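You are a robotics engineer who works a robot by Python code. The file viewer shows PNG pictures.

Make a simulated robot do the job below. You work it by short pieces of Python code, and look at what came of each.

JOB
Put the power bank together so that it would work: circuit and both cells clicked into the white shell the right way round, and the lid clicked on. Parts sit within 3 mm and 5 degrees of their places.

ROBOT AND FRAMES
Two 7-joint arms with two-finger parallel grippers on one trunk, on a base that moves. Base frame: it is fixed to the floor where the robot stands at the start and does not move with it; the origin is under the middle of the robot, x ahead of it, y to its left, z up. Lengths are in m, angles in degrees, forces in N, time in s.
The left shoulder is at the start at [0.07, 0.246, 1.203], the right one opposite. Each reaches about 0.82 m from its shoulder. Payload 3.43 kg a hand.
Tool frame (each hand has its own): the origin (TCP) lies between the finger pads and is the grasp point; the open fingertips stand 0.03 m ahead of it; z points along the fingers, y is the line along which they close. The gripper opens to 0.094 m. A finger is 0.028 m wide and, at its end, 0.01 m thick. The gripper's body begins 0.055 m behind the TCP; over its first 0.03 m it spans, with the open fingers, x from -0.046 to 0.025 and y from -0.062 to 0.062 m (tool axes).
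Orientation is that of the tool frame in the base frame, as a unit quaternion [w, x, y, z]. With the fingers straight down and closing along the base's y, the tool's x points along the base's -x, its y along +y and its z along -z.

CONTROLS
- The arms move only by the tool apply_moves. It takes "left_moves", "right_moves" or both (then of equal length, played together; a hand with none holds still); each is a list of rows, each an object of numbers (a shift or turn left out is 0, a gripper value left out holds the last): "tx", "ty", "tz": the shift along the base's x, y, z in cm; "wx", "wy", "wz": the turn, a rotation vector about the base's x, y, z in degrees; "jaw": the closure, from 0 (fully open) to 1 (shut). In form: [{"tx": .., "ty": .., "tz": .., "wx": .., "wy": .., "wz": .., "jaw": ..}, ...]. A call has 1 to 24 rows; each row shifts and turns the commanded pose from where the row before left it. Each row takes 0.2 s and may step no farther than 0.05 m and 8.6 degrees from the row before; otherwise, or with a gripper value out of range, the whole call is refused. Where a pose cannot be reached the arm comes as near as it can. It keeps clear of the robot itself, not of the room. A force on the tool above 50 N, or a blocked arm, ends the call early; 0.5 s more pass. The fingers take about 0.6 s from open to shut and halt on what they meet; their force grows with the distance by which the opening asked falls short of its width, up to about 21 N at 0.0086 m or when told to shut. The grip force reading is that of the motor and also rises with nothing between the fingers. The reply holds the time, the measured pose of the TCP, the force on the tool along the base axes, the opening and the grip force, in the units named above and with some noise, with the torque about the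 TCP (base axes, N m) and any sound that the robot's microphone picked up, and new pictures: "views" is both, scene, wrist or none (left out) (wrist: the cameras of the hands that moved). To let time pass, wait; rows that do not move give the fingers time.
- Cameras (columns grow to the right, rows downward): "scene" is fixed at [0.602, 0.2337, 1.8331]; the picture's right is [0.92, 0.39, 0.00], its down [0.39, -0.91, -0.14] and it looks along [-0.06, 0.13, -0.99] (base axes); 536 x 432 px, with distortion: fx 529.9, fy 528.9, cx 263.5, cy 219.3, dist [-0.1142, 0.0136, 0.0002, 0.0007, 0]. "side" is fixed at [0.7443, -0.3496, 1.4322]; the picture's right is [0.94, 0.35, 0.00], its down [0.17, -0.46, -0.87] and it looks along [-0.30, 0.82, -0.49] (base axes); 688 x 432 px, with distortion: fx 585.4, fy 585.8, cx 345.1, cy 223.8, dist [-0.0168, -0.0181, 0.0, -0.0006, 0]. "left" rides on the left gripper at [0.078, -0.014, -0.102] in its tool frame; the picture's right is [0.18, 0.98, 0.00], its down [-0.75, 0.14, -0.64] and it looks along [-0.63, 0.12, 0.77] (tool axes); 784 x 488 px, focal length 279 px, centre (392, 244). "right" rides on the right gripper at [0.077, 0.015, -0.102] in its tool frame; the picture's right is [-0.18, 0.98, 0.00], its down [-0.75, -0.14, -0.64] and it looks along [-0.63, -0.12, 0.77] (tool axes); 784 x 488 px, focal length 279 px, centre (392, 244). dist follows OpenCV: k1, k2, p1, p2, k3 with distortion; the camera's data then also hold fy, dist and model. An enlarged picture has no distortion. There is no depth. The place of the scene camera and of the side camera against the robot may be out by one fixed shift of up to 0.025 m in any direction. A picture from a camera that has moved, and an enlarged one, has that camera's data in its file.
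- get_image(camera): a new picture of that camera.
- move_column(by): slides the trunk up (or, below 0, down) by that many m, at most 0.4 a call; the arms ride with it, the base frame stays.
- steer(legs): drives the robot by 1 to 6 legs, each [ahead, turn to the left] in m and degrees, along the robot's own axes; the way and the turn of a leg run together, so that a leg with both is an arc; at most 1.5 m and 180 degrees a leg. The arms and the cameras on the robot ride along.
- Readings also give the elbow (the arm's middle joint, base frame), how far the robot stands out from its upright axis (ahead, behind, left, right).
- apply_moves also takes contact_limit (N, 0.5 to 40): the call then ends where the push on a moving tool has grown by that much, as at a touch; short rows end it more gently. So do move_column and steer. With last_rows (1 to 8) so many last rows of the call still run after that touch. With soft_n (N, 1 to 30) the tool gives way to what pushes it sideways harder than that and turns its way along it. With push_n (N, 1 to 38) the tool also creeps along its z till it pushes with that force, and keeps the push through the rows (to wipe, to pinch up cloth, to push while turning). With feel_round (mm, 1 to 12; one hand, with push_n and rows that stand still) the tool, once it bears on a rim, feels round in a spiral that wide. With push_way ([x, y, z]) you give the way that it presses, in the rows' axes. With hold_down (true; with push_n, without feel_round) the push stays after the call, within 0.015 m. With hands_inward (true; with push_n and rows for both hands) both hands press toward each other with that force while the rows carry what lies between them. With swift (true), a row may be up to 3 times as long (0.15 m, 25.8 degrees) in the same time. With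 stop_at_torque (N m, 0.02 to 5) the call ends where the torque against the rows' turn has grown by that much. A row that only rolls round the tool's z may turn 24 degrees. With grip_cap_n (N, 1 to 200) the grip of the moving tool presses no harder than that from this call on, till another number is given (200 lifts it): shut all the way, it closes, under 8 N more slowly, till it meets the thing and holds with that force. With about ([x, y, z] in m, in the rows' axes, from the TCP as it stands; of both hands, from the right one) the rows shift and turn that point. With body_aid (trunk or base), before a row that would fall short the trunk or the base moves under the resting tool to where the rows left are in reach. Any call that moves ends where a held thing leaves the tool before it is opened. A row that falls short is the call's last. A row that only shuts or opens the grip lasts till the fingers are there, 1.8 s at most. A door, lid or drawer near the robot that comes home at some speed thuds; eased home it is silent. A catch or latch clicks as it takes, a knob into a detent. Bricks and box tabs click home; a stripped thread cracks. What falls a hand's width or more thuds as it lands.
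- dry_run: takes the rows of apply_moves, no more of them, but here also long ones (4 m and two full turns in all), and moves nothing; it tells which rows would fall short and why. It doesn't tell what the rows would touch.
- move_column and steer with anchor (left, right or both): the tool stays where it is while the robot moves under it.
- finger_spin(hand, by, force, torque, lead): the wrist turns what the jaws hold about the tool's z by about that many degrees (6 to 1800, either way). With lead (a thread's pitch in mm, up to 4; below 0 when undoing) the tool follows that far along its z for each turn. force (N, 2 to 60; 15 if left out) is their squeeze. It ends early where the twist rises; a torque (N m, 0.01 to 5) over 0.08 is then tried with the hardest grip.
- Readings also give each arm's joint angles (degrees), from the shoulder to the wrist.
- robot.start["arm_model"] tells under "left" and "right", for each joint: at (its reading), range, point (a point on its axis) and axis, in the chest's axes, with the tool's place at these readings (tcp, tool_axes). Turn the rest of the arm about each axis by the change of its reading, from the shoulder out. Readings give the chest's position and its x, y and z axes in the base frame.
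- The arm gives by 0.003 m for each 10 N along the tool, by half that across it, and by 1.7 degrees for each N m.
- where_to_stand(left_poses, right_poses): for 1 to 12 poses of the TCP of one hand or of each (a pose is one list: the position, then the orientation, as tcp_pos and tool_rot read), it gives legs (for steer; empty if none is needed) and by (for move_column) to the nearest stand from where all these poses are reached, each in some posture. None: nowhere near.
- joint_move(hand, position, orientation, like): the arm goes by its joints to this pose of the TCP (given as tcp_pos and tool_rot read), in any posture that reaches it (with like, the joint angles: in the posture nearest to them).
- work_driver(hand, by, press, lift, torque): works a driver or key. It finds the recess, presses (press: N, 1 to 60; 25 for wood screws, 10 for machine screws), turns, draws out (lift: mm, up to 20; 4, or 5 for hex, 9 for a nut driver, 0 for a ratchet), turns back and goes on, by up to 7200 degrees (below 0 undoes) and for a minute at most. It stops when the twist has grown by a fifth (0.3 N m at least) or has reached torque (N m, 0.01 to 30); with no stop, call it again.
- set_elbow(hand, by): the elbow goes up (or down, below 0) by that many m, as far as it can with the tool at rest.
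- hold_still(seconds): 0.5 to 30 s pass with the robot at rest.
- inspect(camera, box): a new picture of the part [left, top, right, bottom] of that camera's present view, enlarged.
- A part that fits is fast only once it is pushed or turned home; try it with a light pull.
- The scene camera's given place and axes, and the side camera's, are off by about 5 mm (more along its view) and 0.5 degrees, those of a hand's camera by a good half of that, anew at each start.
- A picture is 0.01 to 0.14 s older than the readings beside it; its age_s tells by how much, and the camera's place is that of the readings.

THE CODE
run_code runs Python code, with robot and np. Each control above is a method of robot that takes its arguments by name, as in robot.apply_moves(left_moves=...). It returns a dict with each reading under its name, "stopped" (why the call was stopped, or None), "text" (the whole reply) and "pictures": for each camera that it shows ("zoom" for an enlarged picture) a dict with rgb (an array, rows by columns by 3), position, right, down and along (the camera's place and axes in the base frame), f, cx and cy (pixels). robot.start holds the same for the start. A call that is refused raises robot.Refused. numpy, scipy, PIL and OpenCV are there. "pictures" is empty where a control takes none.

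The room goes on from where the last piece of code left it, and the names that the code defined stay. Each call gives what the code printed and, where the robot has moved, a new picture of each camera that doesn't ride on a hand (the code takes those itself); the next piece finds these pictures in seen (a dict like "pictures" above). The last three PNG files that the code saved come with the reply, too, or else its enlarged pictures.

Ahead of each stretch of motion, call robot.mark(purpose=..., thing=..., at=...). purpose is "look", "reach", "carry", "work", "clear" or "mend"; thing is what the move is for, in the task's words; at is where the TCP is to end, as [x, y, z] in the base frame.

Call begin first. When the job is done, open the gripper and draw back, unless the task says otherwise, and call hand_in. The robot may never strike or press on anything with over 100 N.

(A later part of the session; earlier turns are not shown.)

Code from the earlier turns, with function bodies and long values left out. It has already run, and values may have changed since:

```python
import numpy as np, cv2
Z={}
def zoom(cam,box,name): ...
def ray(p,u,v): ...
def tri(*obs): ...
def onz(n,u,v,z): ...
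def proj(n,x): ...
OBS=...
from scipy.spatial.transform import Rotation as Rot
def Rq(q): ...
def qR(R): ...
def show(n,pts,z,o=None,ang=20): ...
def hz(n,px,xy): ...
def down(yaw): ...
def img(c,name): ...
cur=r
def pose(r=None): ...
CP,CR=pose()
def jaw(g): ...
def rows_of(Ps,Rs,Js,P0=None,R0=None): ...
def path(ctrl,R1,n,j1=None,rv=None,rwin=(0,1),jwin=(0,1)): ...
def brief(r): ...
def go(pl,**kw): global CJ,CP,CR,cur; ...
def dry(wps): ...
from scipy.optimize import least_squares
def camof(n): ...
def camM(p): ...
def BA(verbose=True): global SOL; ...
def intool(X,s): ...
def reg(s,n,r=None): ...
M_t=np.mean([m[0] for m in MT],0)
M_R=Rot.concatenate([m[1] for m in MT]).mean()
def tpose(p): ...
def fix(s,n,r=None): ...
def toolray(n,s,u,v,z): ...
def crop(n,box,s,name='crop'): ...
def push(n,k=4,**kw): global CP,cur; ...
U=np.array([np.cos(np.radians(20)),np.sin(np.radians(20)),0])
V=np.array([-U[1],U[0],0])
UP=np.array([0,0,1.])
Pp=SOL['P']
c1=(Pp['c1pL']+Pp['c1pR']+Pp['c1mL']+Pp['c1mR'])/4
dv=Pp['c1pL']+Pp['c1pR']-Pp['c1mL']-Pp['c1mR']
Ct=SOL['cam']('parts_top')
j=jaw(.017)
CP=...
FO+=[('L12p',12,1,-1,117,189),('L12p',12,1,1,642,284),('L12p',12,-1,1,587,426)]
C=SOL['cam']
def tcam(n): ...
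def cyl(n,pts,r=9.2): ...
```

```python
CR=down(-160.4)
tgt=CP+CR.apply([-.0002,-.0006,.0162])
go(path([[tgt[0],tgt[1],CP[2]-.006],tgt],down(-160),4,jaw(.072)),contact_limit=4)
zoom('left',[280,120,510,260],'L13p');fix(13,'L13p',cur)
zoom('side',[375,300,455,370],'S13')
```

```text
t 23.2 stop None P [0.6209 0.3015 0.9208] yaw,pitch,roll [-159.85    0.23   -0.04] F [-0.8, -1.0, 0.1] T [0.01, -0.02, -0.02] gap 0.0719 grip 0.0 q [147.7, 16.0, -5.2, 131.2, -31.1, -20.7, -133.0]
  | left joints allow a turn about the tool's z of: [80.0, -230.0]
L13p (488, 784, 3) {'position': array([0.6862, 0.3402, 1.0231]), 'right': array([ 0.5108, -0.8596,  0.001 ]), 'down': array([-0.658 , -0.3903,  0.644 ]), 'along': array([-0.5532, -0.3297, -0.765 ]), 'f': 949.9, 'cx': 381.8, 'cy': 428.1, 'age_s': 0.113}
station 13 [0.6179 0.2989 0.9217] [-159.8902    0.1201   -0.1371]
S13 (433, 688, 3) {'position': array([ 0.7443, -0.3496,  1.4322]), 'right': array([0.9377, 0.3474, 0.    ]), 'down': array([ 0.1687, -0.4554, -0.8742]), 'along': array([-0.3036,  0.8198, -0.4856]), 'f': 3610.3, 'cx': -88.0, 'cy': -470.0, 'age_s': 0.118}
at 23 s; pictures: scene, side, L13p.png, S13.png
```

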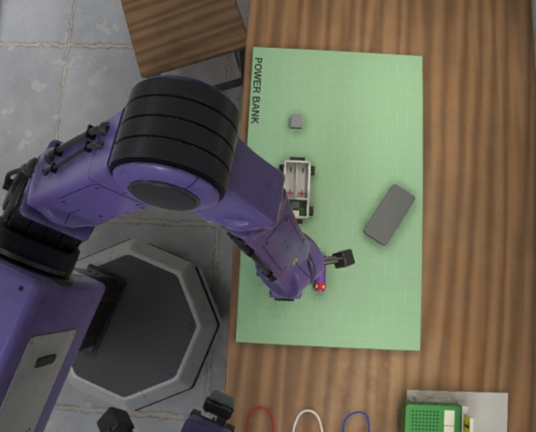

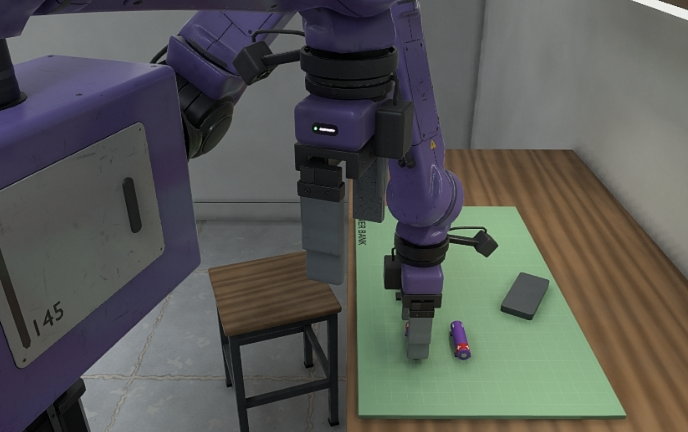

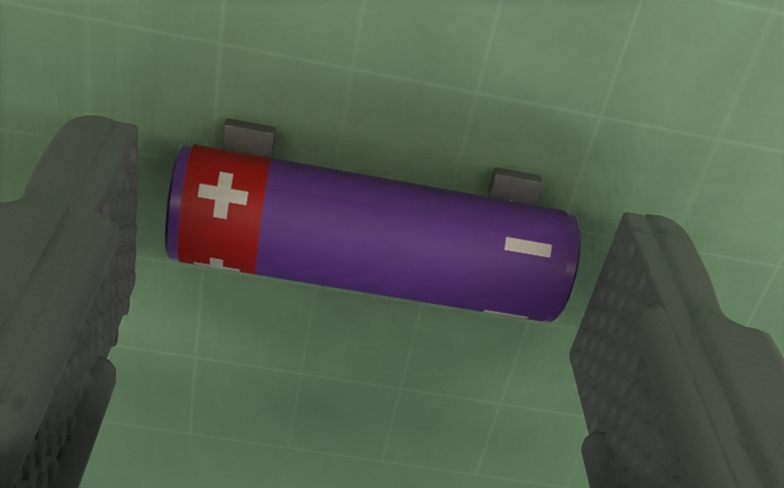

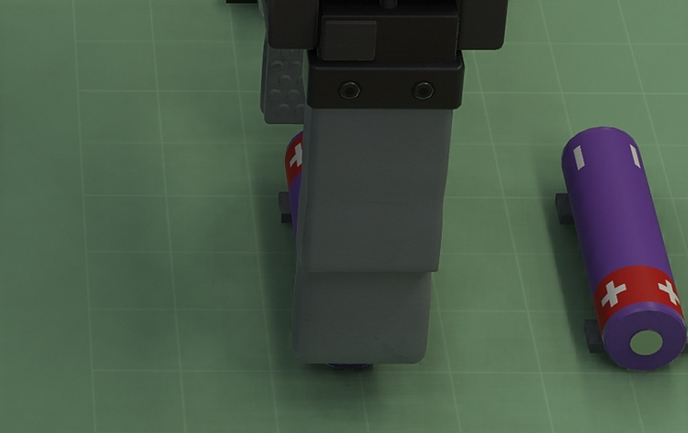

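```python
OBS['c1pR'].append(('L13p',223,195));OBS['c1mR'].append(('L13p',528,247))
BA(False)
for k in ['c1pL','c1pR','c1mL','c1mR']: print(k,intool(SOL['P'][k],13))
c,a=cyl('L13p',[(191,145),(566,210),(179,262),(550,321)]);print(c,a)
if 33<c[1]<35.2:
    go(([CP],[CR],[1.0]))
    zoom('left',[280,120,510,260],'L14p');fix(14,'L14p',cur)
```

```text
c1pL [ -5.4787 -24.1683  27.9844]
c1pR [  7.0028 -23.8784  27.2025]
c1mL [-5.8201 23.217  28.1483]
c1mR [ 7.0152 23.3374 27.1391]
[-0.4887 36.2885] [ 0.1458 -0.0292]
at 23 s; pictures: none, as the robot has not moved
```

```python
go(([CP],[CR],[1.0]))
zoom('left',[280,120,510,260],'L14p');fix(14,'L14p',cur)
Pp=SOL['P']
slotR=(Pp['sh_in_TR']+Pp['bayTR']+V*.0022)/2-U*.0098;slotL=(Pp['sh_in_TL']+Pp['bayTL']+V*.0022)/2+U*.0098
print(slotR,slotL)
if .06<cur['left_finger_gap']<.068:
    robot.mark(purpose='carry',thing='cell',at=[float(slotR[0]),float(slotR[1]),.9245])
    go(path([CP+[0,0,.02]],CR,3))
    zoom('left',[280,120,510,260],'L15p');fix(15,'L15p',cur)
    zoom('side',[375,295,455,365],'S15')
```

```text
t 24.1 stop None P [0.6207 0.3014 0.921 ] yaw,pitch,roll [-159.85    0.09   -0.13] F [0.0, 0.0, 0.0] T [-0.01, -0.02, -0.02] gap 0.0632 grip 21.4 q [147.7, 16.1, -5.3, 131.2, -31.2, -20.7, -133.0]
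  | left_mean force: [-0.1, 0.18, 0.18]
  | left joints allow a turn about the tool's z of: [80.0, -230.0]
L14p (488, 784, 3) {'position': array([0.6859, 0.3403, 1.0233]), 'right': array([ 0.5109, -0.8596,  0.0021]), 'down': array([-0.6584, -0.3898,  0.6438]), 'along': array([-0.5526, -0.3304, -0.7651]), 'f': 949.9, 'cx': 381.8, 'cy': 428.1, 'age_s': 0.098}
station 14 [0.6176 0.2989 0.9219] [-159.885     0.0781   -0.1856]
[0.5871 0.4656 0.8932] [0.5667 0.4581 0.893 ]
t 25.1 stop None P [0.6174 0.2989 0.9418] yaw,pitch,roll [-159.85    0.21   -0.15] F [-0.1, -0.1, -0.6] T [0.02, 0.01, 0.01] gap 0.0632 grip 21.2 q [152.3, 16.9, -5.2, 132.6, -29.6, -24.7, -132.6]
  | left joints allow a turn about the tool's z of: [80.0, -210.0]
L15p (488, 784, 3) {'position': array([0.6842, 0.339 , 1.0421]), 'right': array([ 0.5122, -0.8589,  0.0018]), 'down': array([-0.6585, -0.3914,  0.6428]), 'along': array([-0.5514, -0.3304, -0.7661]), 'f': 949.9, 'cx': 381.8, 'cy': 428.1, 'age_s': 0.123}
station 15 [0.6161 0.2976 0.9406] [-159.8025    0.0195   -0.1281]
S15 (433, 688, 3) {'position': array([ 0.7443, -0.3496,  1.4322]), 'right': array([0.9377, 0.3474, 0.    ]), 'down': array([ 0.1687, -0.4554, -0.8742]), 'along': array([-0.3036,  0.8198, -0.4856]), 'f': 3610.3, 'cx': -88.0, 'cy': -438.9, 'age_s': 0.095}
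at 25 s; pictures: scene, side, L14p.png, L15p.png, S15.png
```

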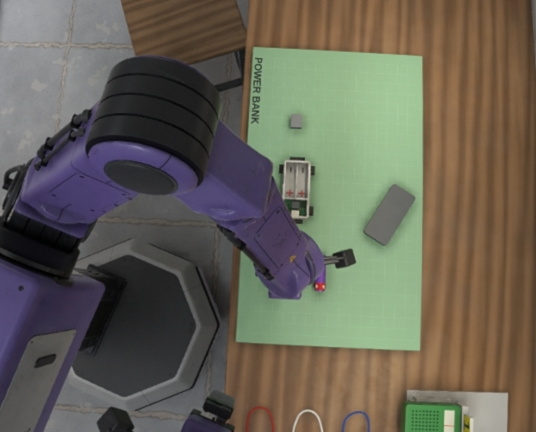

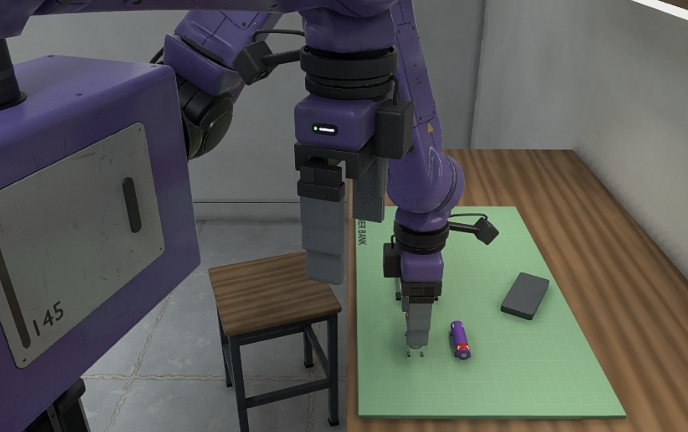

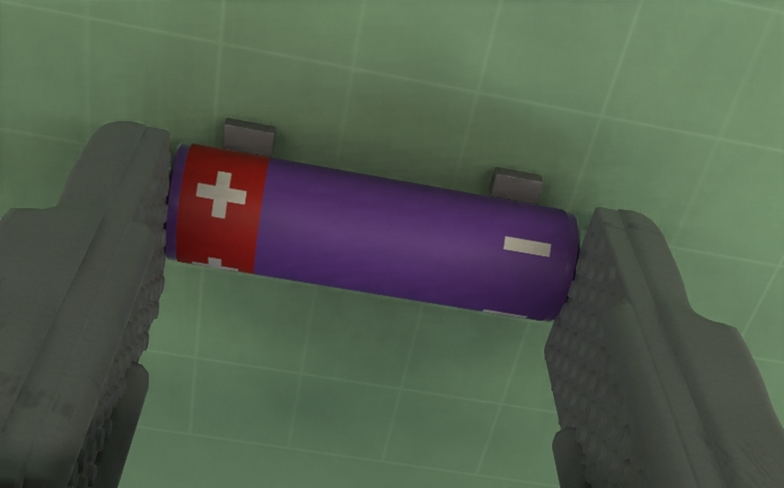

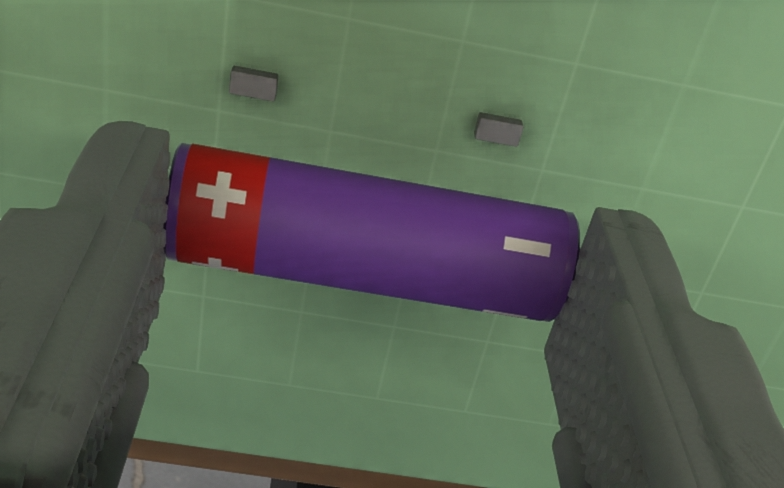

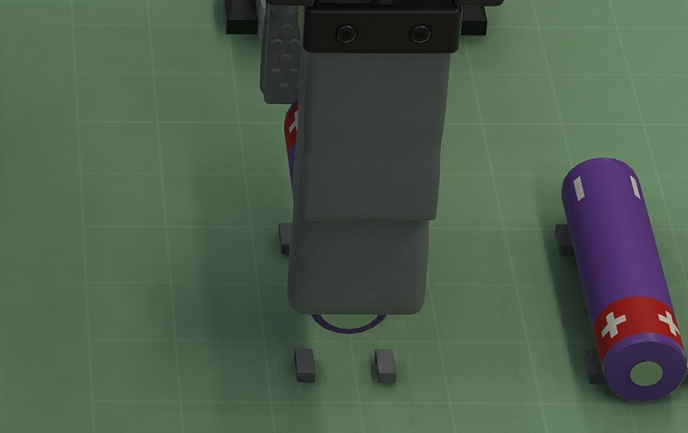

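```python
h=slotR-V*.0005
pl=path([CP+[0,0,.04],[h[0],h[1]-.01,.985],[h[0],h[1],.948]],down(20),23,rv=[0,0,180])
d=robot.dry_run(left_moves=rows_of(*pl))['text'];print(d)
if d.startswith('every'):
    go(pl)
    zoom('left',[270,85,510,235],'L16p');fix(16,'L16p',cur)
    zoom('side',[380,240,452,310],'S16')
```

```text
every row is in reach
t 30.2 stop None P [0.5869 0.4635 0.9471] yaw,pitch,roll [20.39  0.23 -0.04] F [-0.2, 0.0, -0.7] T [-0.02, 0.04, -0.02] gap 0.0632 grip 21.2 q [145.2, 8.4, -37.9, 123.9, 41.8, -32.0, -38.5]
  | left joints allow a turn about the tool's z of: [200.0, -230.0]
L16p (488, 784, 3) {'position': array([0.5191, 0.4228, 1.0481]), 'right': array([-0.5152,  0.8571, -0.0005]), 'down': array([0.6598, 0.397 , 0.638 ]), 'along': array([ 0.5471,  0.3283, -0.77  ]), 'f': 906.6, 'cx': 398.5, 'cy': 517.3, 'age_s': 0.1}
station 16 [0.5866 0.4639 0.9461] [20.3965  0.217  -0.1687]
S16 (433, 688, 3) {'position': array([ 0.7443, -0.3496,  1.4322]), 'right': array([0.9377, 0.3474, 0.    ]), 'down': array([ 0.1687, -0.4554, -0.8742]), 'along': array([-0.3036,  0.8198, -0.4856]), 'f': 3619.0, 'cx': -94.7, 'cy': -100.1, 'age_s': 0.105}
at 30 s; pictures: scene, side, L16p.png, S16.png
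```

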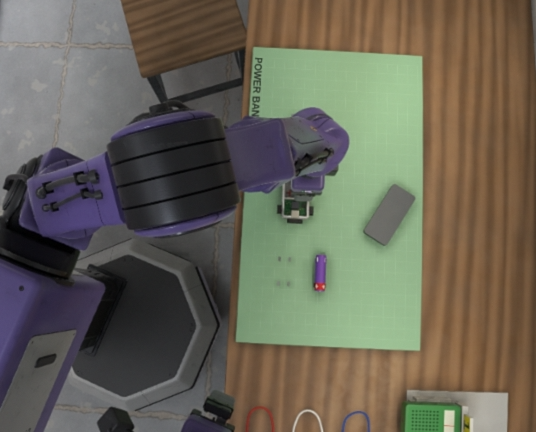

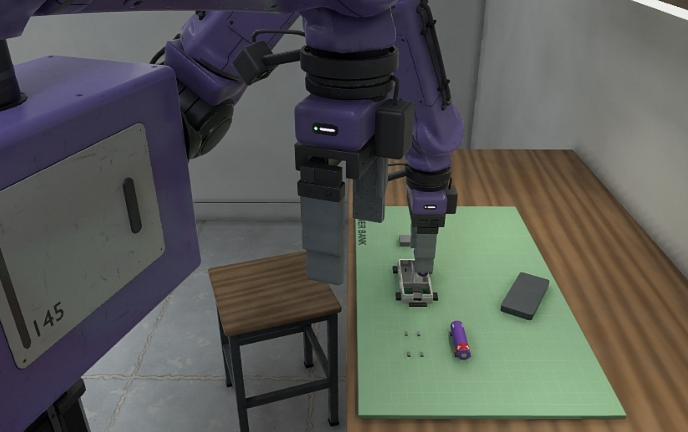

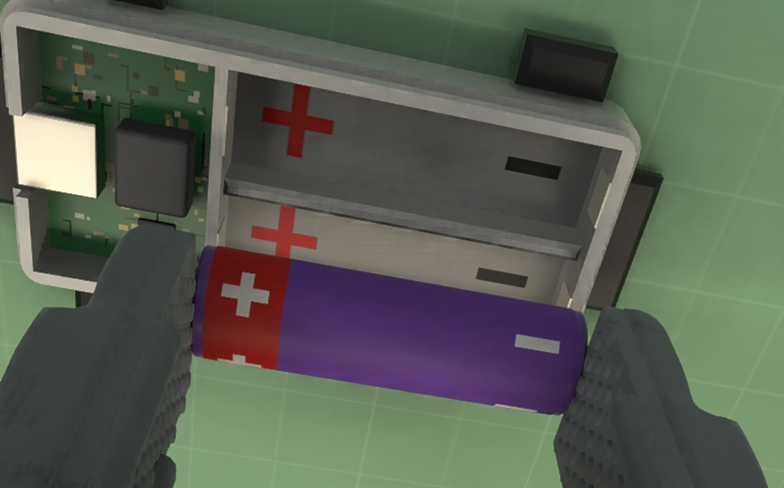

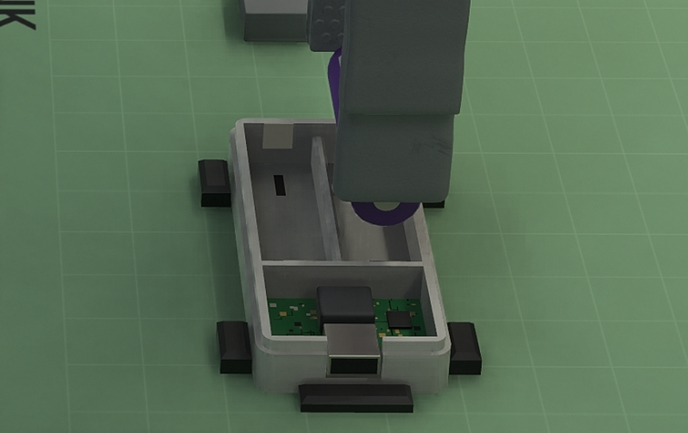

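```python
Pp=SOL['P'];o=(Pp['sh_in_TL']+Pp['sh_in_TR']+Pp['sh_in_BL']+Pp['sh_in_BR'])/4
for k in ['sh_in_TL','sh_in_TR','sh_in_BL','sh_in_BR','bayTL','bayTR','plusL','plusR','minusL','minusR']: print(k,np.array([U,V,UP])@(Pp[k]-o)*1e3)
SM=dict(TL=(-20.7,49.65,0),TR=(20.7,49.65,0),BL=(-20.7,-49.65,0),BR=(20.7,-49.65,0),bayTL=(-20.7,-19.0,0),bayTR=(20.7,-19.0,0),dL=(-20.7,-16.85,0),dR=(20.7,-16.85,0),
 pL=(-10.9,-5.6,-12.4),pR=(10.9,-5.6,-12.4),mL=(-10.9,38.3,-12.4),mR=(10.9,38.3,-12.4))
def shellfit(n,pts):
    P,R=tpose(Z[n]);c=tcam(n)
    def T(x,m): return R.inv().apply(x[:3]+Rot.from_euler('z',x[3],degrees=True).apply(m)-P*1e3)
    f=lambda x:np.concatenate([proj(c,T(x,SM[k]))-px for k,px in pts.items()])
    s=least_squares(f,[582,447,893,20]);print('shell',s.x,'res',s.fun.round(1))
    return lambda m:T(s.x,m)
T=shellfit('L16p',dict(BL=(17,25),BR=(33,271),bayTL=(215,67),dL=(229,70),TL=(622,151),pL=(298,121),pR=(284,240),mL=(533,168),mR=(501.5,278)))
for m in [(10.9,-16.85,0),(10.9,49.65,0),(10.9,16.4,0)]: print(T(m))
print('cell marks',onz(tcam('L16p'),245.5,294.5,27.2),onz(tcam('L16p'),537,344,27.2))
print('cell ends',onz(tcam('L16p'),195,300,30),onz(tcam('L16p'),586,335,30))
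```

```text
sh_in_TL [-20.6759  49.5838  -0.0661]
sh_in_TR [20.7121 49.6572  0.1254]
sh_in_BL [-20.8158 -49.6691   0.1283]
sh_in_BR [ 20.7795 -49.572   -0.1876]
bayTL [-20.747  -19.0969   0.1317]
bayTR [ 20.5811 -18.9912   0.3981]
plusL [-11.2794  -5.6571 -12.2361]
plusR [ 10.8457  -5.5127 -11.8621]
minusL [-11.0717  38.1337 -12.4821]
minusR [ 10.9674  38.0849 -12.2611]
shell [581.9184 445.5862 891.7254  19.9789] res [ 0.   0.8  0.8 -0.4 -0.4 -0.3 -1.  -0.5  0.5  0.  -0.7  1.2 -0.2 -2.7  0.3  1.8  0.8 -0.1]
[ -0.2192 -32.4002  54.4374]
[-0.7032 34.098  54.3395]
[-0.4612  0.8489 54.3885]
cell marks [  6.9644 -23.9334  27.2   ] [ 6.9773 23.0736 27.2   ]
cell ends [  3.0431 -32.0446  30.    ] [ 8.6013 31.2558 30.    ]
at 30 s; pictures: none, as the robot has not moved
```

```python
CR=down(20.4)
tgt=CP+CR.apply([-.00105,.0015,.009])
go(path([[tgt[0],tgt[1],CP[2]-.003],tgt],down(20),3),contact_limit=4)
zoom('left',[255,85,515,240],'L17p');fix(17,'L17p',cur)
zoom('side',[380,240,452,310],'S17')
```

```text
t 31.2 stop None P [0.5869 0.4658 0.9376] yaw,pitch,roll [20.28  0.19 -0.27] F [-0.7, -0.5, -0.9] T [0.01, 0.01, -0.03] gap 0.0632 grip 21.2 q [144.0, 9.9, -37.5, 123.1, 41.5, -30.7, -39.4]
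  | left joints allow a turn about the tool's z of: [200.0, -230.0]
L17p (488, 784, 3) {'position': array([0.5188, 0.4265, 1.04  ]), 'right': array([-0.5133,  0.8582, -0.0016]), 'down': array([0.6594, 0.3956, 0.6393]), 'along': array([ 0.5492,  0.3271, -0.769 ]), 'f': 840.3, 'cx': 413.1, 'cy': 489.8, 'age_s': 0.102}
station 17 [0.5866 0.4675 0.9381] [20.2728  0.1072 -0.172 ]
S17 (433, 688, 3) {'position': array([ 0.7443, -0.3496,  1.4322]), 'right': array([0.9377, 0.3474, 0.    ]), 'down': array([ 0.1687, -0.4554, -0.8742]), 'along': array([-0.3036,  0.8198, -0.4856]), 'f': 3619.0, 'cx': -94.7, 'cy': -100.1, 'age_s': 0.107}
at 31 s; pictures: scene, side, L17p.png, S17.png
```

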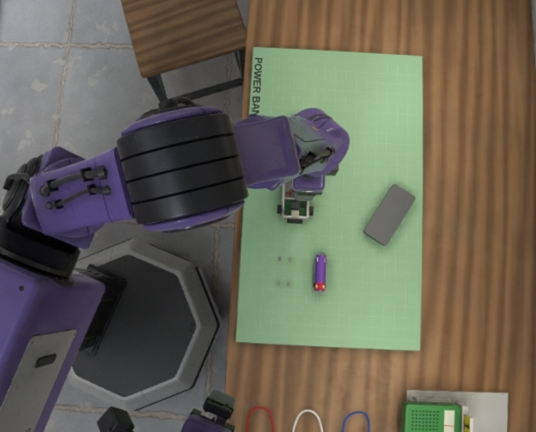

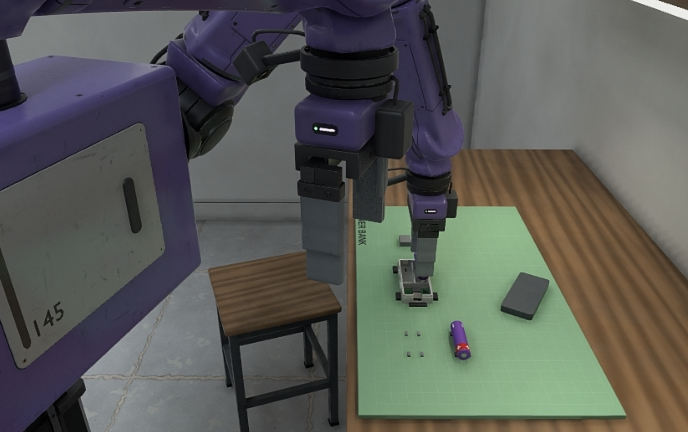

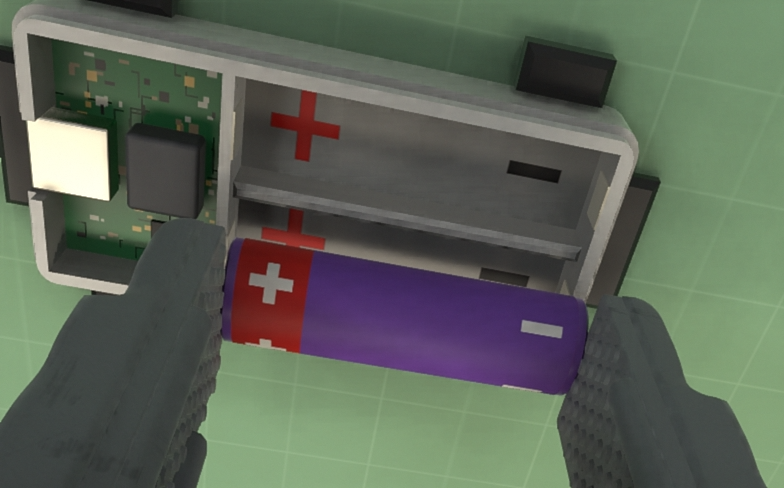

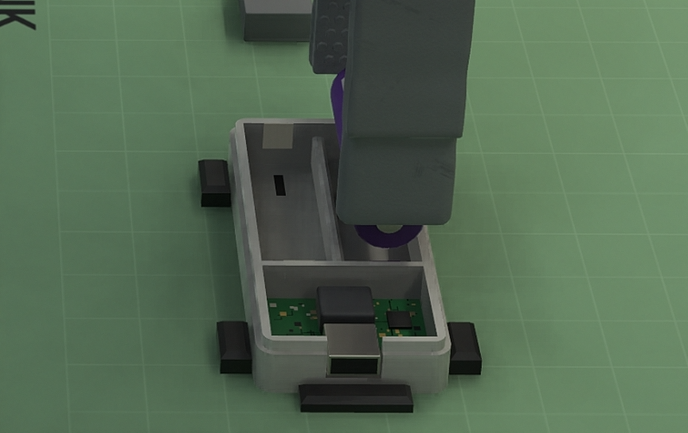

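```python
T=shellfit('L17p',dict(BL=(27,33),BR=(49,270),bayTL=(222,73),dL=(236,76),TL=(621,155),pL=(305,126),pR=(293,240),mL=(534,171),mR=(504,278)))
for m in [(10.9,-16.85,0),(10.9,49.65,0),(10.9,16.4,0)]: print(T(m))
zoom('left',[305,140,375,200],'L17a');zoom('left',[420,150,490,210],'L17b');print(tpose(Z['L17a'])[0])
```

```text
shell [581.2285 446.5815 892.1608  19.8706] res [ 0.5 -0.1  0.3  0.7 -0.3 -0.1 -1.1 -0.4  0.1  0.2 -0.4  0.7 -0.2 -2.1  0.4  1.9  0.7 -1. ]
[  1.3799 -34.5599  46.0622]
[ 0.9136 31.9383 45.9168]
[ 1.1467 -1.3108 45.9895]
L17a (488, 784, 3) {'position': array([0.5188, 0.4265, 1.04  ]), 'right': array([-0.5133,  0.8582, -0.0016]), 'down': array([0.6594, 0.3956, 0.6393]), 'along': array([ 0.5492,  0.3271, -0.769 ]), 'f': 2266.6, 'cx': 814.9, 'cy': 845.9, 'age_s': 0.102}
L17b (488, 784, 3) {'position': array([0.5188, 0.4265, 1.04  ]), 'right': array([-0.5133,  0.8582, -0.0016]), 'down': array([0.6594, 0.3956, 0.6393]), 'along': array([ 0.5492,  0.3271, -0.769 ]), 'f': 2266.6, 'cx': -120.4, 'cy': 764.5, 'age_s': 0.102}
[0.5866 0.4675 0.9381]
at 31 s; pictures: L17a.png, L17b.png
```

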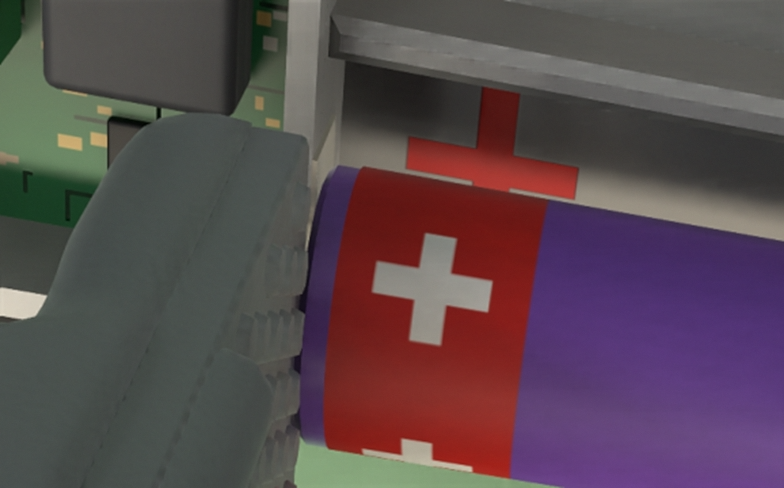

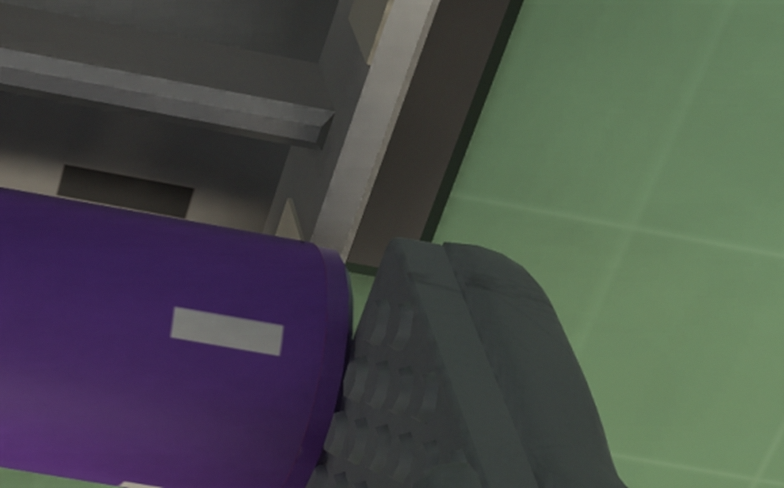

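```python
print(onz(tcam('L17a'),331,169,38.5),onz(tcam('L17b'),337,253,38.5),onz(tcam('L17a'),300,436,30.2))
tgt=CP+CR.apply([.0005,-.0009,.0145])
Ps=[np.array([tgt[0],tgt[1],CP[2]-d]) for d in (.0005,.0015,.003,.005,.007,.009,.011,.013,.0145)]
go((Ps,[down(19.8)]*9,[None]*9),contact_limit=5)
zoom('left',[255,90,515,245],'L18p');fix(18,'L18p',cur)
zoom('side',[380,240,452,310],'S18')
```

```text
[  8.32   -32.1132  38.5   ] [ 8.293 31.918 38.5  ] [ -6.9426 -32.0799  30.2   ]
t 33.3 stop stopped in row 8 (left hand): the force on the tool changed by as much as was asked; the commanded pose now lies on the row's line, as far along as the tool got P [0.5872 0.4661 0.9293] yaw,pitch,roll [19.7   0.21 -0.15] F [0.5, 0.6, -0.9] T [0.04, 0.01, 0.0] gap 0.0632 grip 20.8 q [142.9, 11.2, -36.7, 122.7, 41.1, -29.0, -40.4]
  | left joints allow a turn about the tool's z of: [210.0, -230.0]
  | stopped in row 8 (left hand): the force on the tool changed by as much as was asked; the commanded pose now lies on the row's line, as far along as the tool got
L18p (488, 784, 3) {'position': array([0.5177, 0.4258, 1.0313]), 'right': array([-0.5053,  0.863 , -0.0014]), 'down': array([0.6629, 0.3891, 0.6396]), 'along': array([ 0.5525,  0.3223, -0.7686]), 'f': 840.3, 'cx': 413.1, 'cy': 474.7, 'age_s': 0.103}
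station 18 [0.5859 0.4662 0.9295] [19.7365  0.0907 -0.1455]
S18 (433, 688, 3) {'position': array([ 0.7443, -0.3496,  1.4322]), 'right': array([0.9377, 0.3474, 0.    ]), 'down': array([ 0.1687, -0.4554, -0.8742]), 'along': array([-0.3036,  0.8198, -0.4856]), 'f': 3619.0, 'cx': -94.7, 'cy': -100.1, 'age_s': 0.108}
at 33 s; pictures: scene, side, L18p.png, S18.png
```

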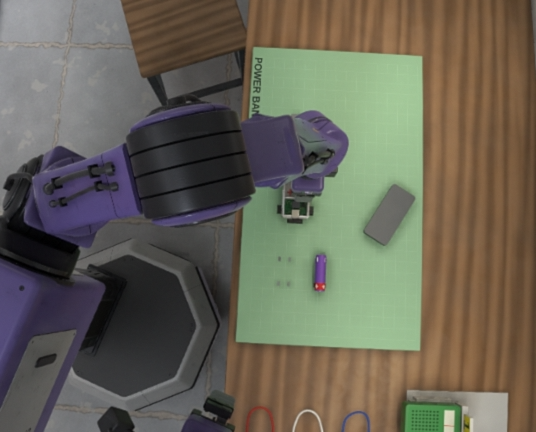

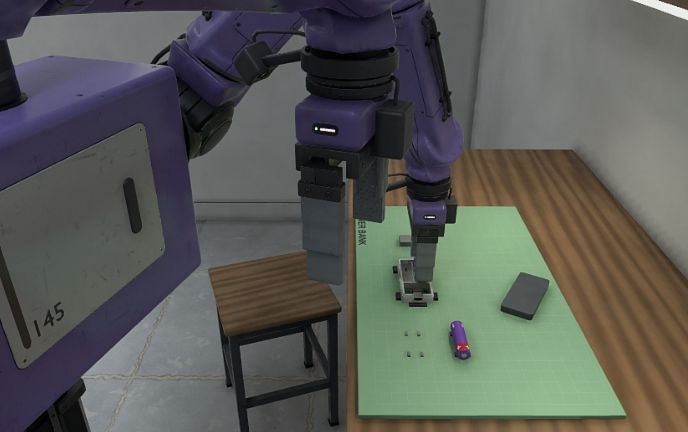

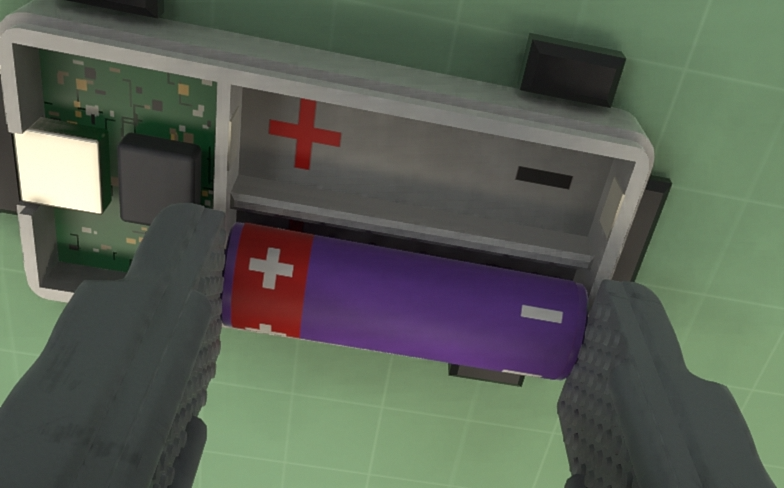

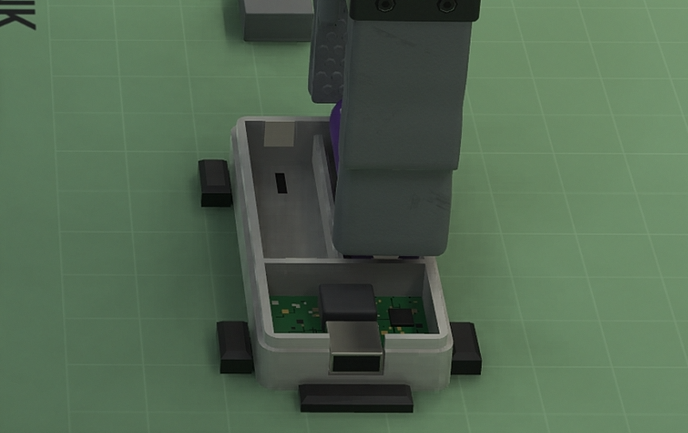

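```python
T=shellfit('L18p',dict(BL=(12,42),BR=(39,287),bayTL=(217,81),dL=(231,85),TL=(636,162),pL=(305,134),mL=(544,177.5)))
for m in [(10.9,-16.85,0),(10.9,49.65,0),(10.9,16.4,0)]: print(T(m))
print('cell marks',onz(tcam('L18p'),271,268,27.2),onz(tcam('L18p'),542,313.5,27.2))
```

```text
shell [580.6575 446.6358 892.9472  19.9477] res [ 0.2  0.3  1.1 -0.9 -0.7  0.4 -0.8 -1.   0.4 -0.3 -0.8  0.1  0.7  1.4]
[  0.5118 -33.3626  36.5996]
[ 0.7572 33.1368 36.4768]
[ 0.6345 -0.1129 36.5382]
cell marks [  6.9908 -23.9838  27.2   ] [ 7.1032 23.1324 27.2   ]
at 33 s; pictures: none, as the robot has not moved
```

```python
robot.mark(purpose='work',thing='cell',at=[.5872,.4661,.924])
push(14,6)
zoom('left',[255,90,515,245],'L19p');fix(19,'L19p',cur)
zoom('side',[380,240,452,310],'S19')
```

```text
t 34.8 stop None P [0.5863 0.4667 0.9234] yaw,pitch,roll [19.81  0.09 -0.13] F [-1.0, 0.0, 6.9] T [0.02, 0.01, -0.02] gap 0.0632 grip 21.1 q [142.1, 12.1, -36.1, 122.3, 41.0, -27.8, -40.9]
  | left_mean force: [0.29, 0.44, 6.48]
  | left joints allow a turn about the tool's z of: [210.0, -230.0]
  | heard: snap
L19p (488, 784, 3) {'position': array([0.5195, 0.4257, 1.0256]), 'right': array([-0.5055,  0.8628,  0.0008]), 'down': array([0.6625, 0.3876, 0.6409]), 'along': array([ 0.5527,  0.3245, -0.7676]), 'f': 840.3, 'cx': 413.1, 'cy': 474.7, 'age_s': 0.122}
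station 19 [0.5877 0.4664 0.9239] [19.7533  0.0703  0.0085]
S19 (433, 688, 3) {'position': array([ 0.7443, -0.3496,  1.4322]), 'right': array([0.9377, 0.3474, 0.    ]), 'down': array([ 0.1687, -0.4554, -0.8742]), 'along': array([-0.3036,  0.8198, -0.4856]), 'f': 3619.0, 'cx': -94.7, 'cy': -100.1, 'age_s': 0.094}
at 35 s; pictures: scene, side, L19p.png, S19.png
```

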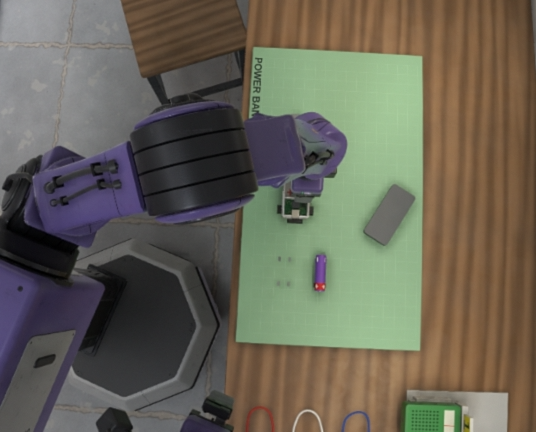

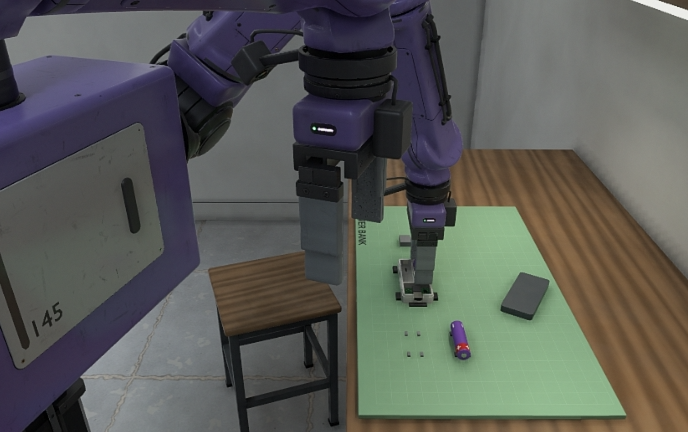

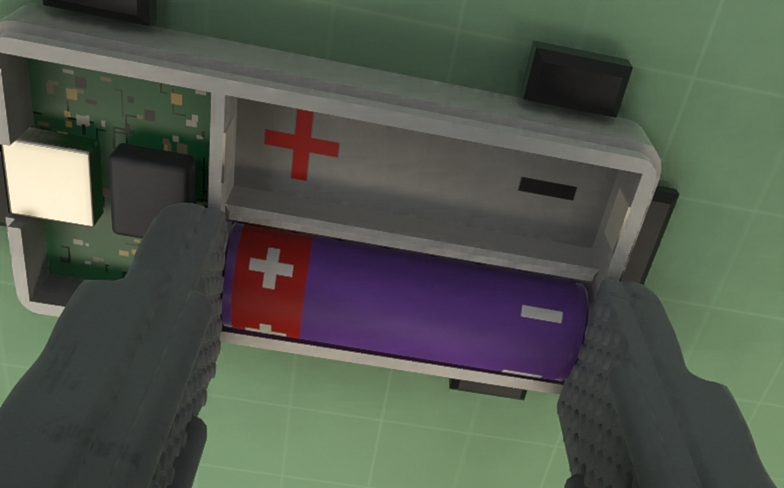

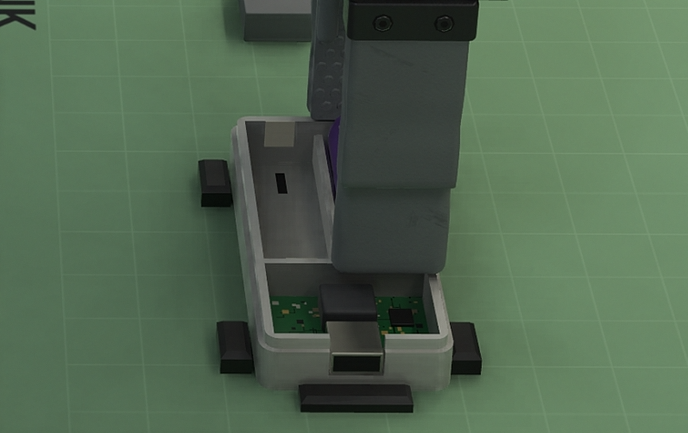

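```python
T=shellfit('L19p',dict(BR=(29,302),bayTL=(211,92),dL=(225,95),TL=(643,174),pL=(302,145),mL=(548,189)));print(T((10.9,16.4,0)))
CP=CP-UP*.002
robot.mark(purpose='clear',thing='cell',at=[.5865,.4665,.945])
j=jaw(.072)
go(([CP+UP*h for h in (.001,.002,.008,.022)],[CR]*4,[j]*4))
zoom('left',[255,90,515,245],'L20p');fix(20,'L20p',cur);print(CP)
c2=np.array([.6806,.3232,0])-U*.0035
if cur['left_finger_gap']>.069 and not cur['stopped']:
    robot.mark(purpose='reach',thing='cell',at=[float(c2[0]),float(c2[1]),.9213])
    pl=path([CP+[0,0,.025],[c2[0],c2[1],.975],[c2[0],c2[1],.938]],down(20),9,jaw(.078))
    d=robot.dry_run(left_moves=rows_of(*pl))['text'];print(d)
    if d.startswith('every'):
        go(pl)
        zoom('left',[280,100,510,240],'L21p');fix(21,'L21p',cur)
        zoom('side',[385,250,505,370],'S21')
```

```text
shell [582.4957 447.0095 892.7186  20.0023] res [ 1.1 -0.8 -0.8  0.2 -0.4 -0.1  0.4 -0.3 -0.7 -0.1  0.5  1.2]
[ 0.6276 -0.0226 31.1989]
t 36.2 stop None P [0.5853 0.4676 0.9425] yaw,pitch,roll [19.81  0.09 -0.13] F [-1.2, -0.2, -0.6] T [0.01, 0.0, -0.04] gap 0.0723 grip 0.1 q [145.0, 9.6, -37.7, 123.8, 40.6, -30.6, -39.2]
  | left joints allow a turn about the tool's z of: [200.0, -230.0]
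L20p (488, 784, 3) {'position': array([0.5176, 0.4266, 1.0441]), 'right': array([-0.5054,  0.8628, -0.0003]), 'down': array([0.6634, 0.3888, 0.6394]), 'along': array([ 0.5518,  0.323 , -0.7689]), 'f': 840.3, 'cx': 413.1, 'cy': 474.7, 'age_s': 0.095}
station 20 [0.5857 0.4671 0.9423] [19.7483  0.1397 -0.1024]
[0.5863 0.4667 0.9434]
every row is in reach
t 38.4 stop None P [0.6786 0.3191 0.9363] yaw,pitch,roll [19.81  0.19 -0.27] F [0.7, -0.4, 0.8] T [0.03, -0.02, 0.01] gap 0.0782 grip 0.2 q [140.0, -10.5, -17.3, 118.8, 49.1, -35.3, -14.5]
  | left joints allow a turn about the tool's z of: [250.0, -40.0]
L21p (488, 784, 3) {'position': array([0.6098, 0.2796, 1.0392]), 'right': array([-0.5083,  0.8612,  0.0004]), 'down': array([0.6623, 0.3905, 0.6394]), 'along': array([ 0.5505,  0.3253, -0.7688]), 'f': 949.9, 'cx': 381.8, 'cy': 496.2, 'age_s': 0.099}
station 21 [0.6778 0.3204 0.9374] [19.9361  0.1565 -0.0652]
S21 (433, 688, 3) {'position': array([ 0.7443, -0.3496,  1.4322]), 'right': array([0.9377, 0.3474, 0.    ]), 'down': array([ 0.1687, -0.4554, -0.8742]), 'along': array([-0.3036,  0.8198, -0.4856]), 'f': 2106.8, 'cx': -16.6, 'cy': -94.2, 'age_s': 0.104}
at 38 s; pictures: scene, side, L20p.png, L21p.png, S21.png
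```

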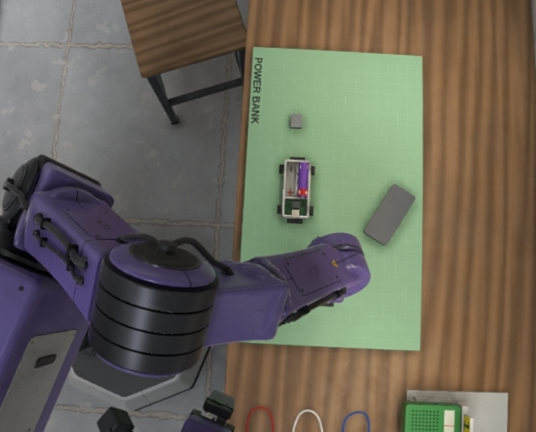

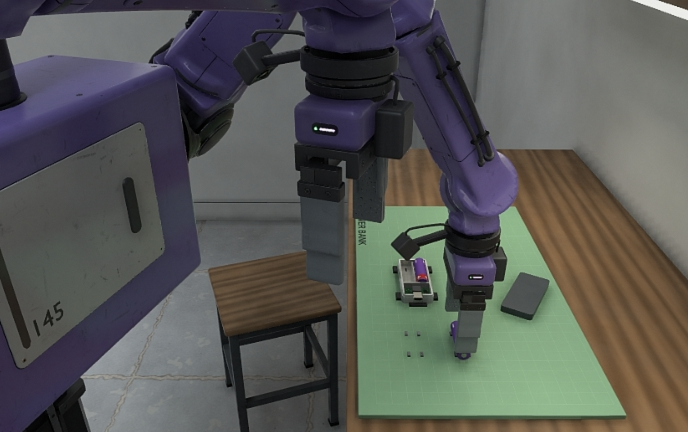

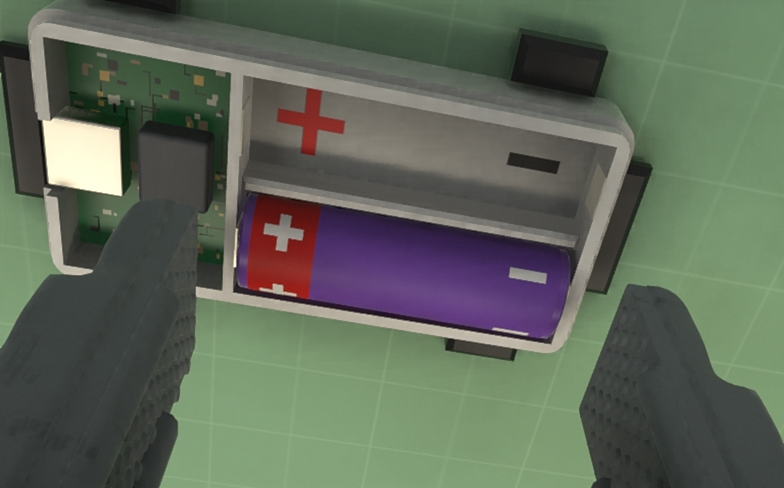

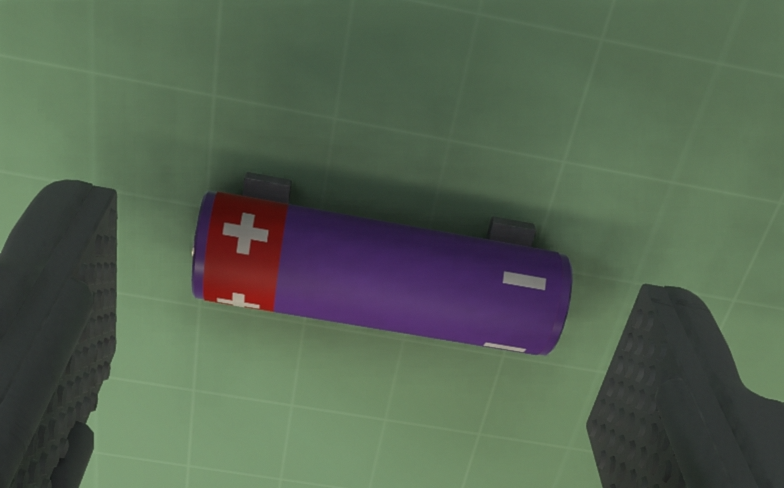

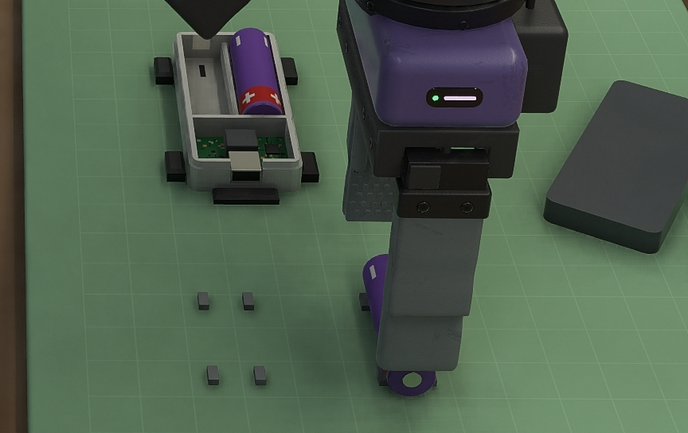

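```python
def marks(n,a,b):
    from scipy.optimize import brentq
    c=tcam(n);z=brentq(lambda z:np.linalg.norm(onz(c,*a,z)-onz(c,*b,z))-47.2,0,100)
    A,B=onz(c,*a,z),onz(c,*b,z);m=(A+B)/2+[-6.4,.4,7.2]
    print('cell centre',m,'yaw',np.degrees(np.arctan2(B[0]-A[0],B[1]-A[1])));return m
marks('L12p',(229,221.5),(511,270.5));marks('L13p',(223,195),(528,247))
m=marks('L21p',(245.5,233),(524.5,281))
tgt=CP+CR.apply([(m[0]+3.5)/1e3,m[1]/1e3*.8,.0163])
go(path([[tgt[0],tgt[1],CP[2]-.006],tgt],down(20.1),4,jaw(.072)),contact_limit=4)
zoom('left',[280,120,510,260],'L22p');fix(22,'L22p',cur)
```

```text
cell centre [-0.323  -0.75   50.4378] yaw 0.09292778742638892
cell centre [ 0.2057  0.2344 35.0349] yaw -0.027567493273869717
cell centre [-1.857   2.0504 50.5759] yaw 0.13320222715522076
t 39.7 stop None P [0.676  0.3234 0.9202] yaw,pitch,roll [19.81  0.19 -0.27] F [-0.1, 0.4, -0.5] T [0.0, -0.01, -0.01] gap 0.0718 grip 0.0 q [137.5, -8.4, -17.0, 118.1, 48.9, -32.4, -16.7]
  | left joints allow a turn about the tool's z of: [250.0, -70.0]
L22p (488, 784, 3) {'position': array([0.6086, 0.2845, 1.0218]), 'right': array([-0.5067,  0.8621, -0.0008]), 'down': array([0.6633, 0.3904, 0.6385]), 'along': array([ 0.5507,  0.323 , -0.7697]), 'f': 949.9, 'cx': 381.8, 'cy': 428.1, 'age_s': 0.095}
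station 22 [0.6766 0.325  0.9199] [19.8324  0.1845 -0.1618]
at 40 s; pictures: scene, side, L22p.png
```

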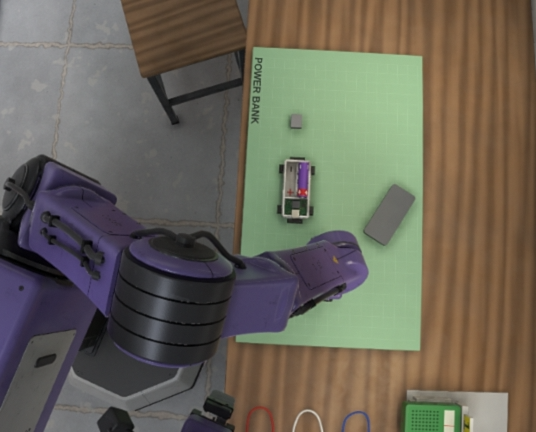

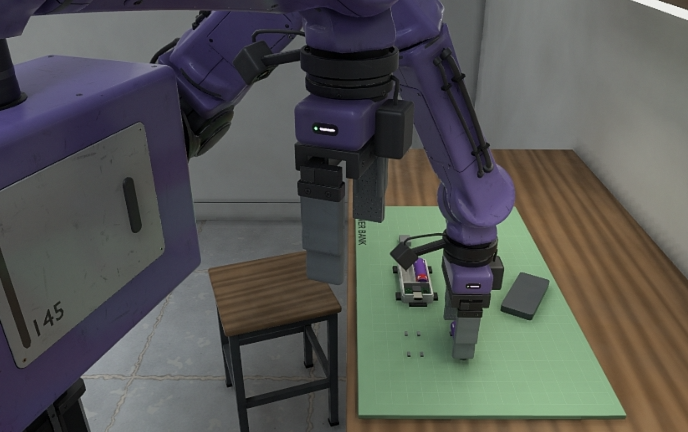

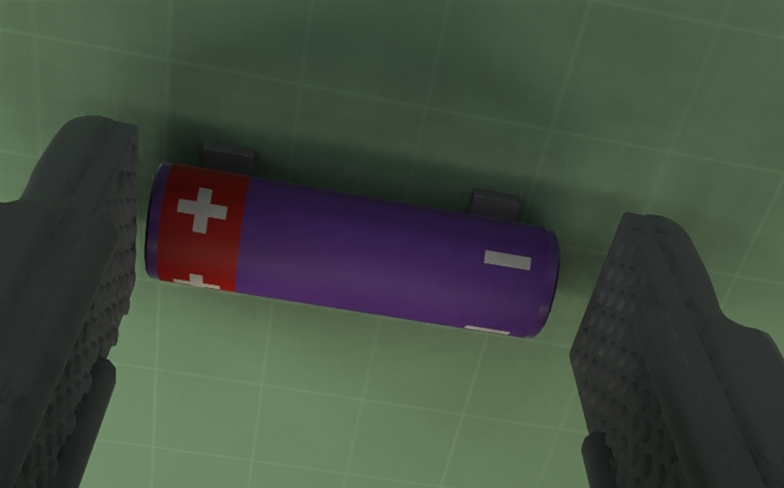

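```python
def blob(n,px,rad=34):
    a=Z[n]['rgb'].astype(float);u,v=map(int,px);w=a[v-rad:v+rad,u-rad:u+rad,1];t=(w[rad,rad]+np.median(w))/2
    k,l=cv2.connectedComponents((w>t).astype(np.uint8));m=l==l[rad,rad];yy,xx=np.nonzero(m);return (xx.mean()+u-rad,yy.mean()+v-rad)
for n,a,b in [('L12p',(229,221.5),(511,270.5)),('L13p',(223,195),(528,247)),('L19p',(271,268),(542,313)),('L21p',(245.5,233),(524.5,281)),('L22p',(202,210),(507,260))]:
    a,b=blob(n,a),blob(n,b);print(n,a,b);marks(n,a,b)
```

```text
L12p (np.float64(228.50319829424308), np.float64(220.74840085287846)) (np.float64(510.5229885057471), np.float64(270.12835249042143))
cell centre [-0.2518 -0.8415 50.461 ] yaw 0.01696109486870536
L13p (np.float64(222.54365436543657), np.float64(194.57245724572456)) (np.float64(527.4398682042834), np.float64(246.69357495881383))
cell centre [ 0.2111  0.1551 35.1127] yaw -0.05334430418077945
L19p (np.float64(270.73363949483354), np.float64(267.6406429391504)) (np.float64(541.2767295597484), np.float64(313.6352201257862))
cell centre [ 0.432  -0.071  34.8178] yaw 0.007308301100116095
L21p (np.float64(245.03543743078626), np.float64(232.88925802879294)) (np.float64(524.0020325203252), np.float64(280.2621951219512))
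cell centre [-1.8623  1.9645 50.713 ] yaw 0.2690469293616921
L22p (np.float64(201.7462962962963), np.float64(209.77314814814815)) (np.float64(506.9476351351351), np.float64(259.75168918918916))
cell centre [-2.153  -2.6216 34.0375] yaw 0.2570427559237361
at 40 s; pictures: none, as the robot has not moved
```

```python
tgt=CP+CR.apply([.001,-.0013,-.0008])
go(([tgt,tgt,tgt],[CR]*3,[jaw(.072),jaw(.069),1.0]))
zoom('left',[280,120,510,260],'L23p');fix(23,'L23p',cur)
def findmarks(n,guess):
    c=tcam(n);a=Z[n]['rgb'].astype(float);out=[]
    for dy in (-24,23.2):
        u,v=proj(c,np.array(guess)+[6.4,dy,-7.2]).astype(int);w=cv2.blur(a[...,1],(7,7))[v-14:v+15,u-14:u+15]
        i,j=np.unravel_index(w.argmax(),w.shape);out.append(blob(n,(u-14+j,v-14+i),50 if dy>0 else 40))
    print(out);return marks(n,*out)
m2=findmarks('L23p',[-3,0,34.7])
```

```text
t 41.1 stop None P [0.6769 0.3213 0.9212] yaw,pitch,roll [19.81  0.19 -0.27] F [1.0, -0.4, -0.2] T [0.02, 0.01, 0.0] gap 0.0631 grip 20.9 q [137.8, -8.8, -16.8, 118.5, 48.9, -32.4, -16.4]
  | left_mean force: [-0.06, -0.21, 0.31]
  | left joints allow a turn about the tool's z of: [250.0, -60.0]
L23p (488, 784, 3) {'position': array([0.6081, 0.2813, 1.0237]), 'right': array([-0.5066,  0.8622, -0.0029]), 'down': array([0.6617, 0.3908, 0.6399]), 'along': array([ 0.5528,  0.3223, -0.7685]), 'f': 949.9, 'cx': 381.8, 'cy': 428.1, 'age_s': 0.121}
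station 23 [0.6764 0.3217 0.9219] [19.823   0.0329 -0.2096]
[(np.float64(218.92458374142996), np.float64(220.0812928501469)), (np.float64(518.3362831858407), np.float64(268.82300884955754))]
cell centre [-4.1206 -0.0835 35.3481] yaw 0.26129303264372644
at 41 s; pictures: scene, side, L23p.png
```

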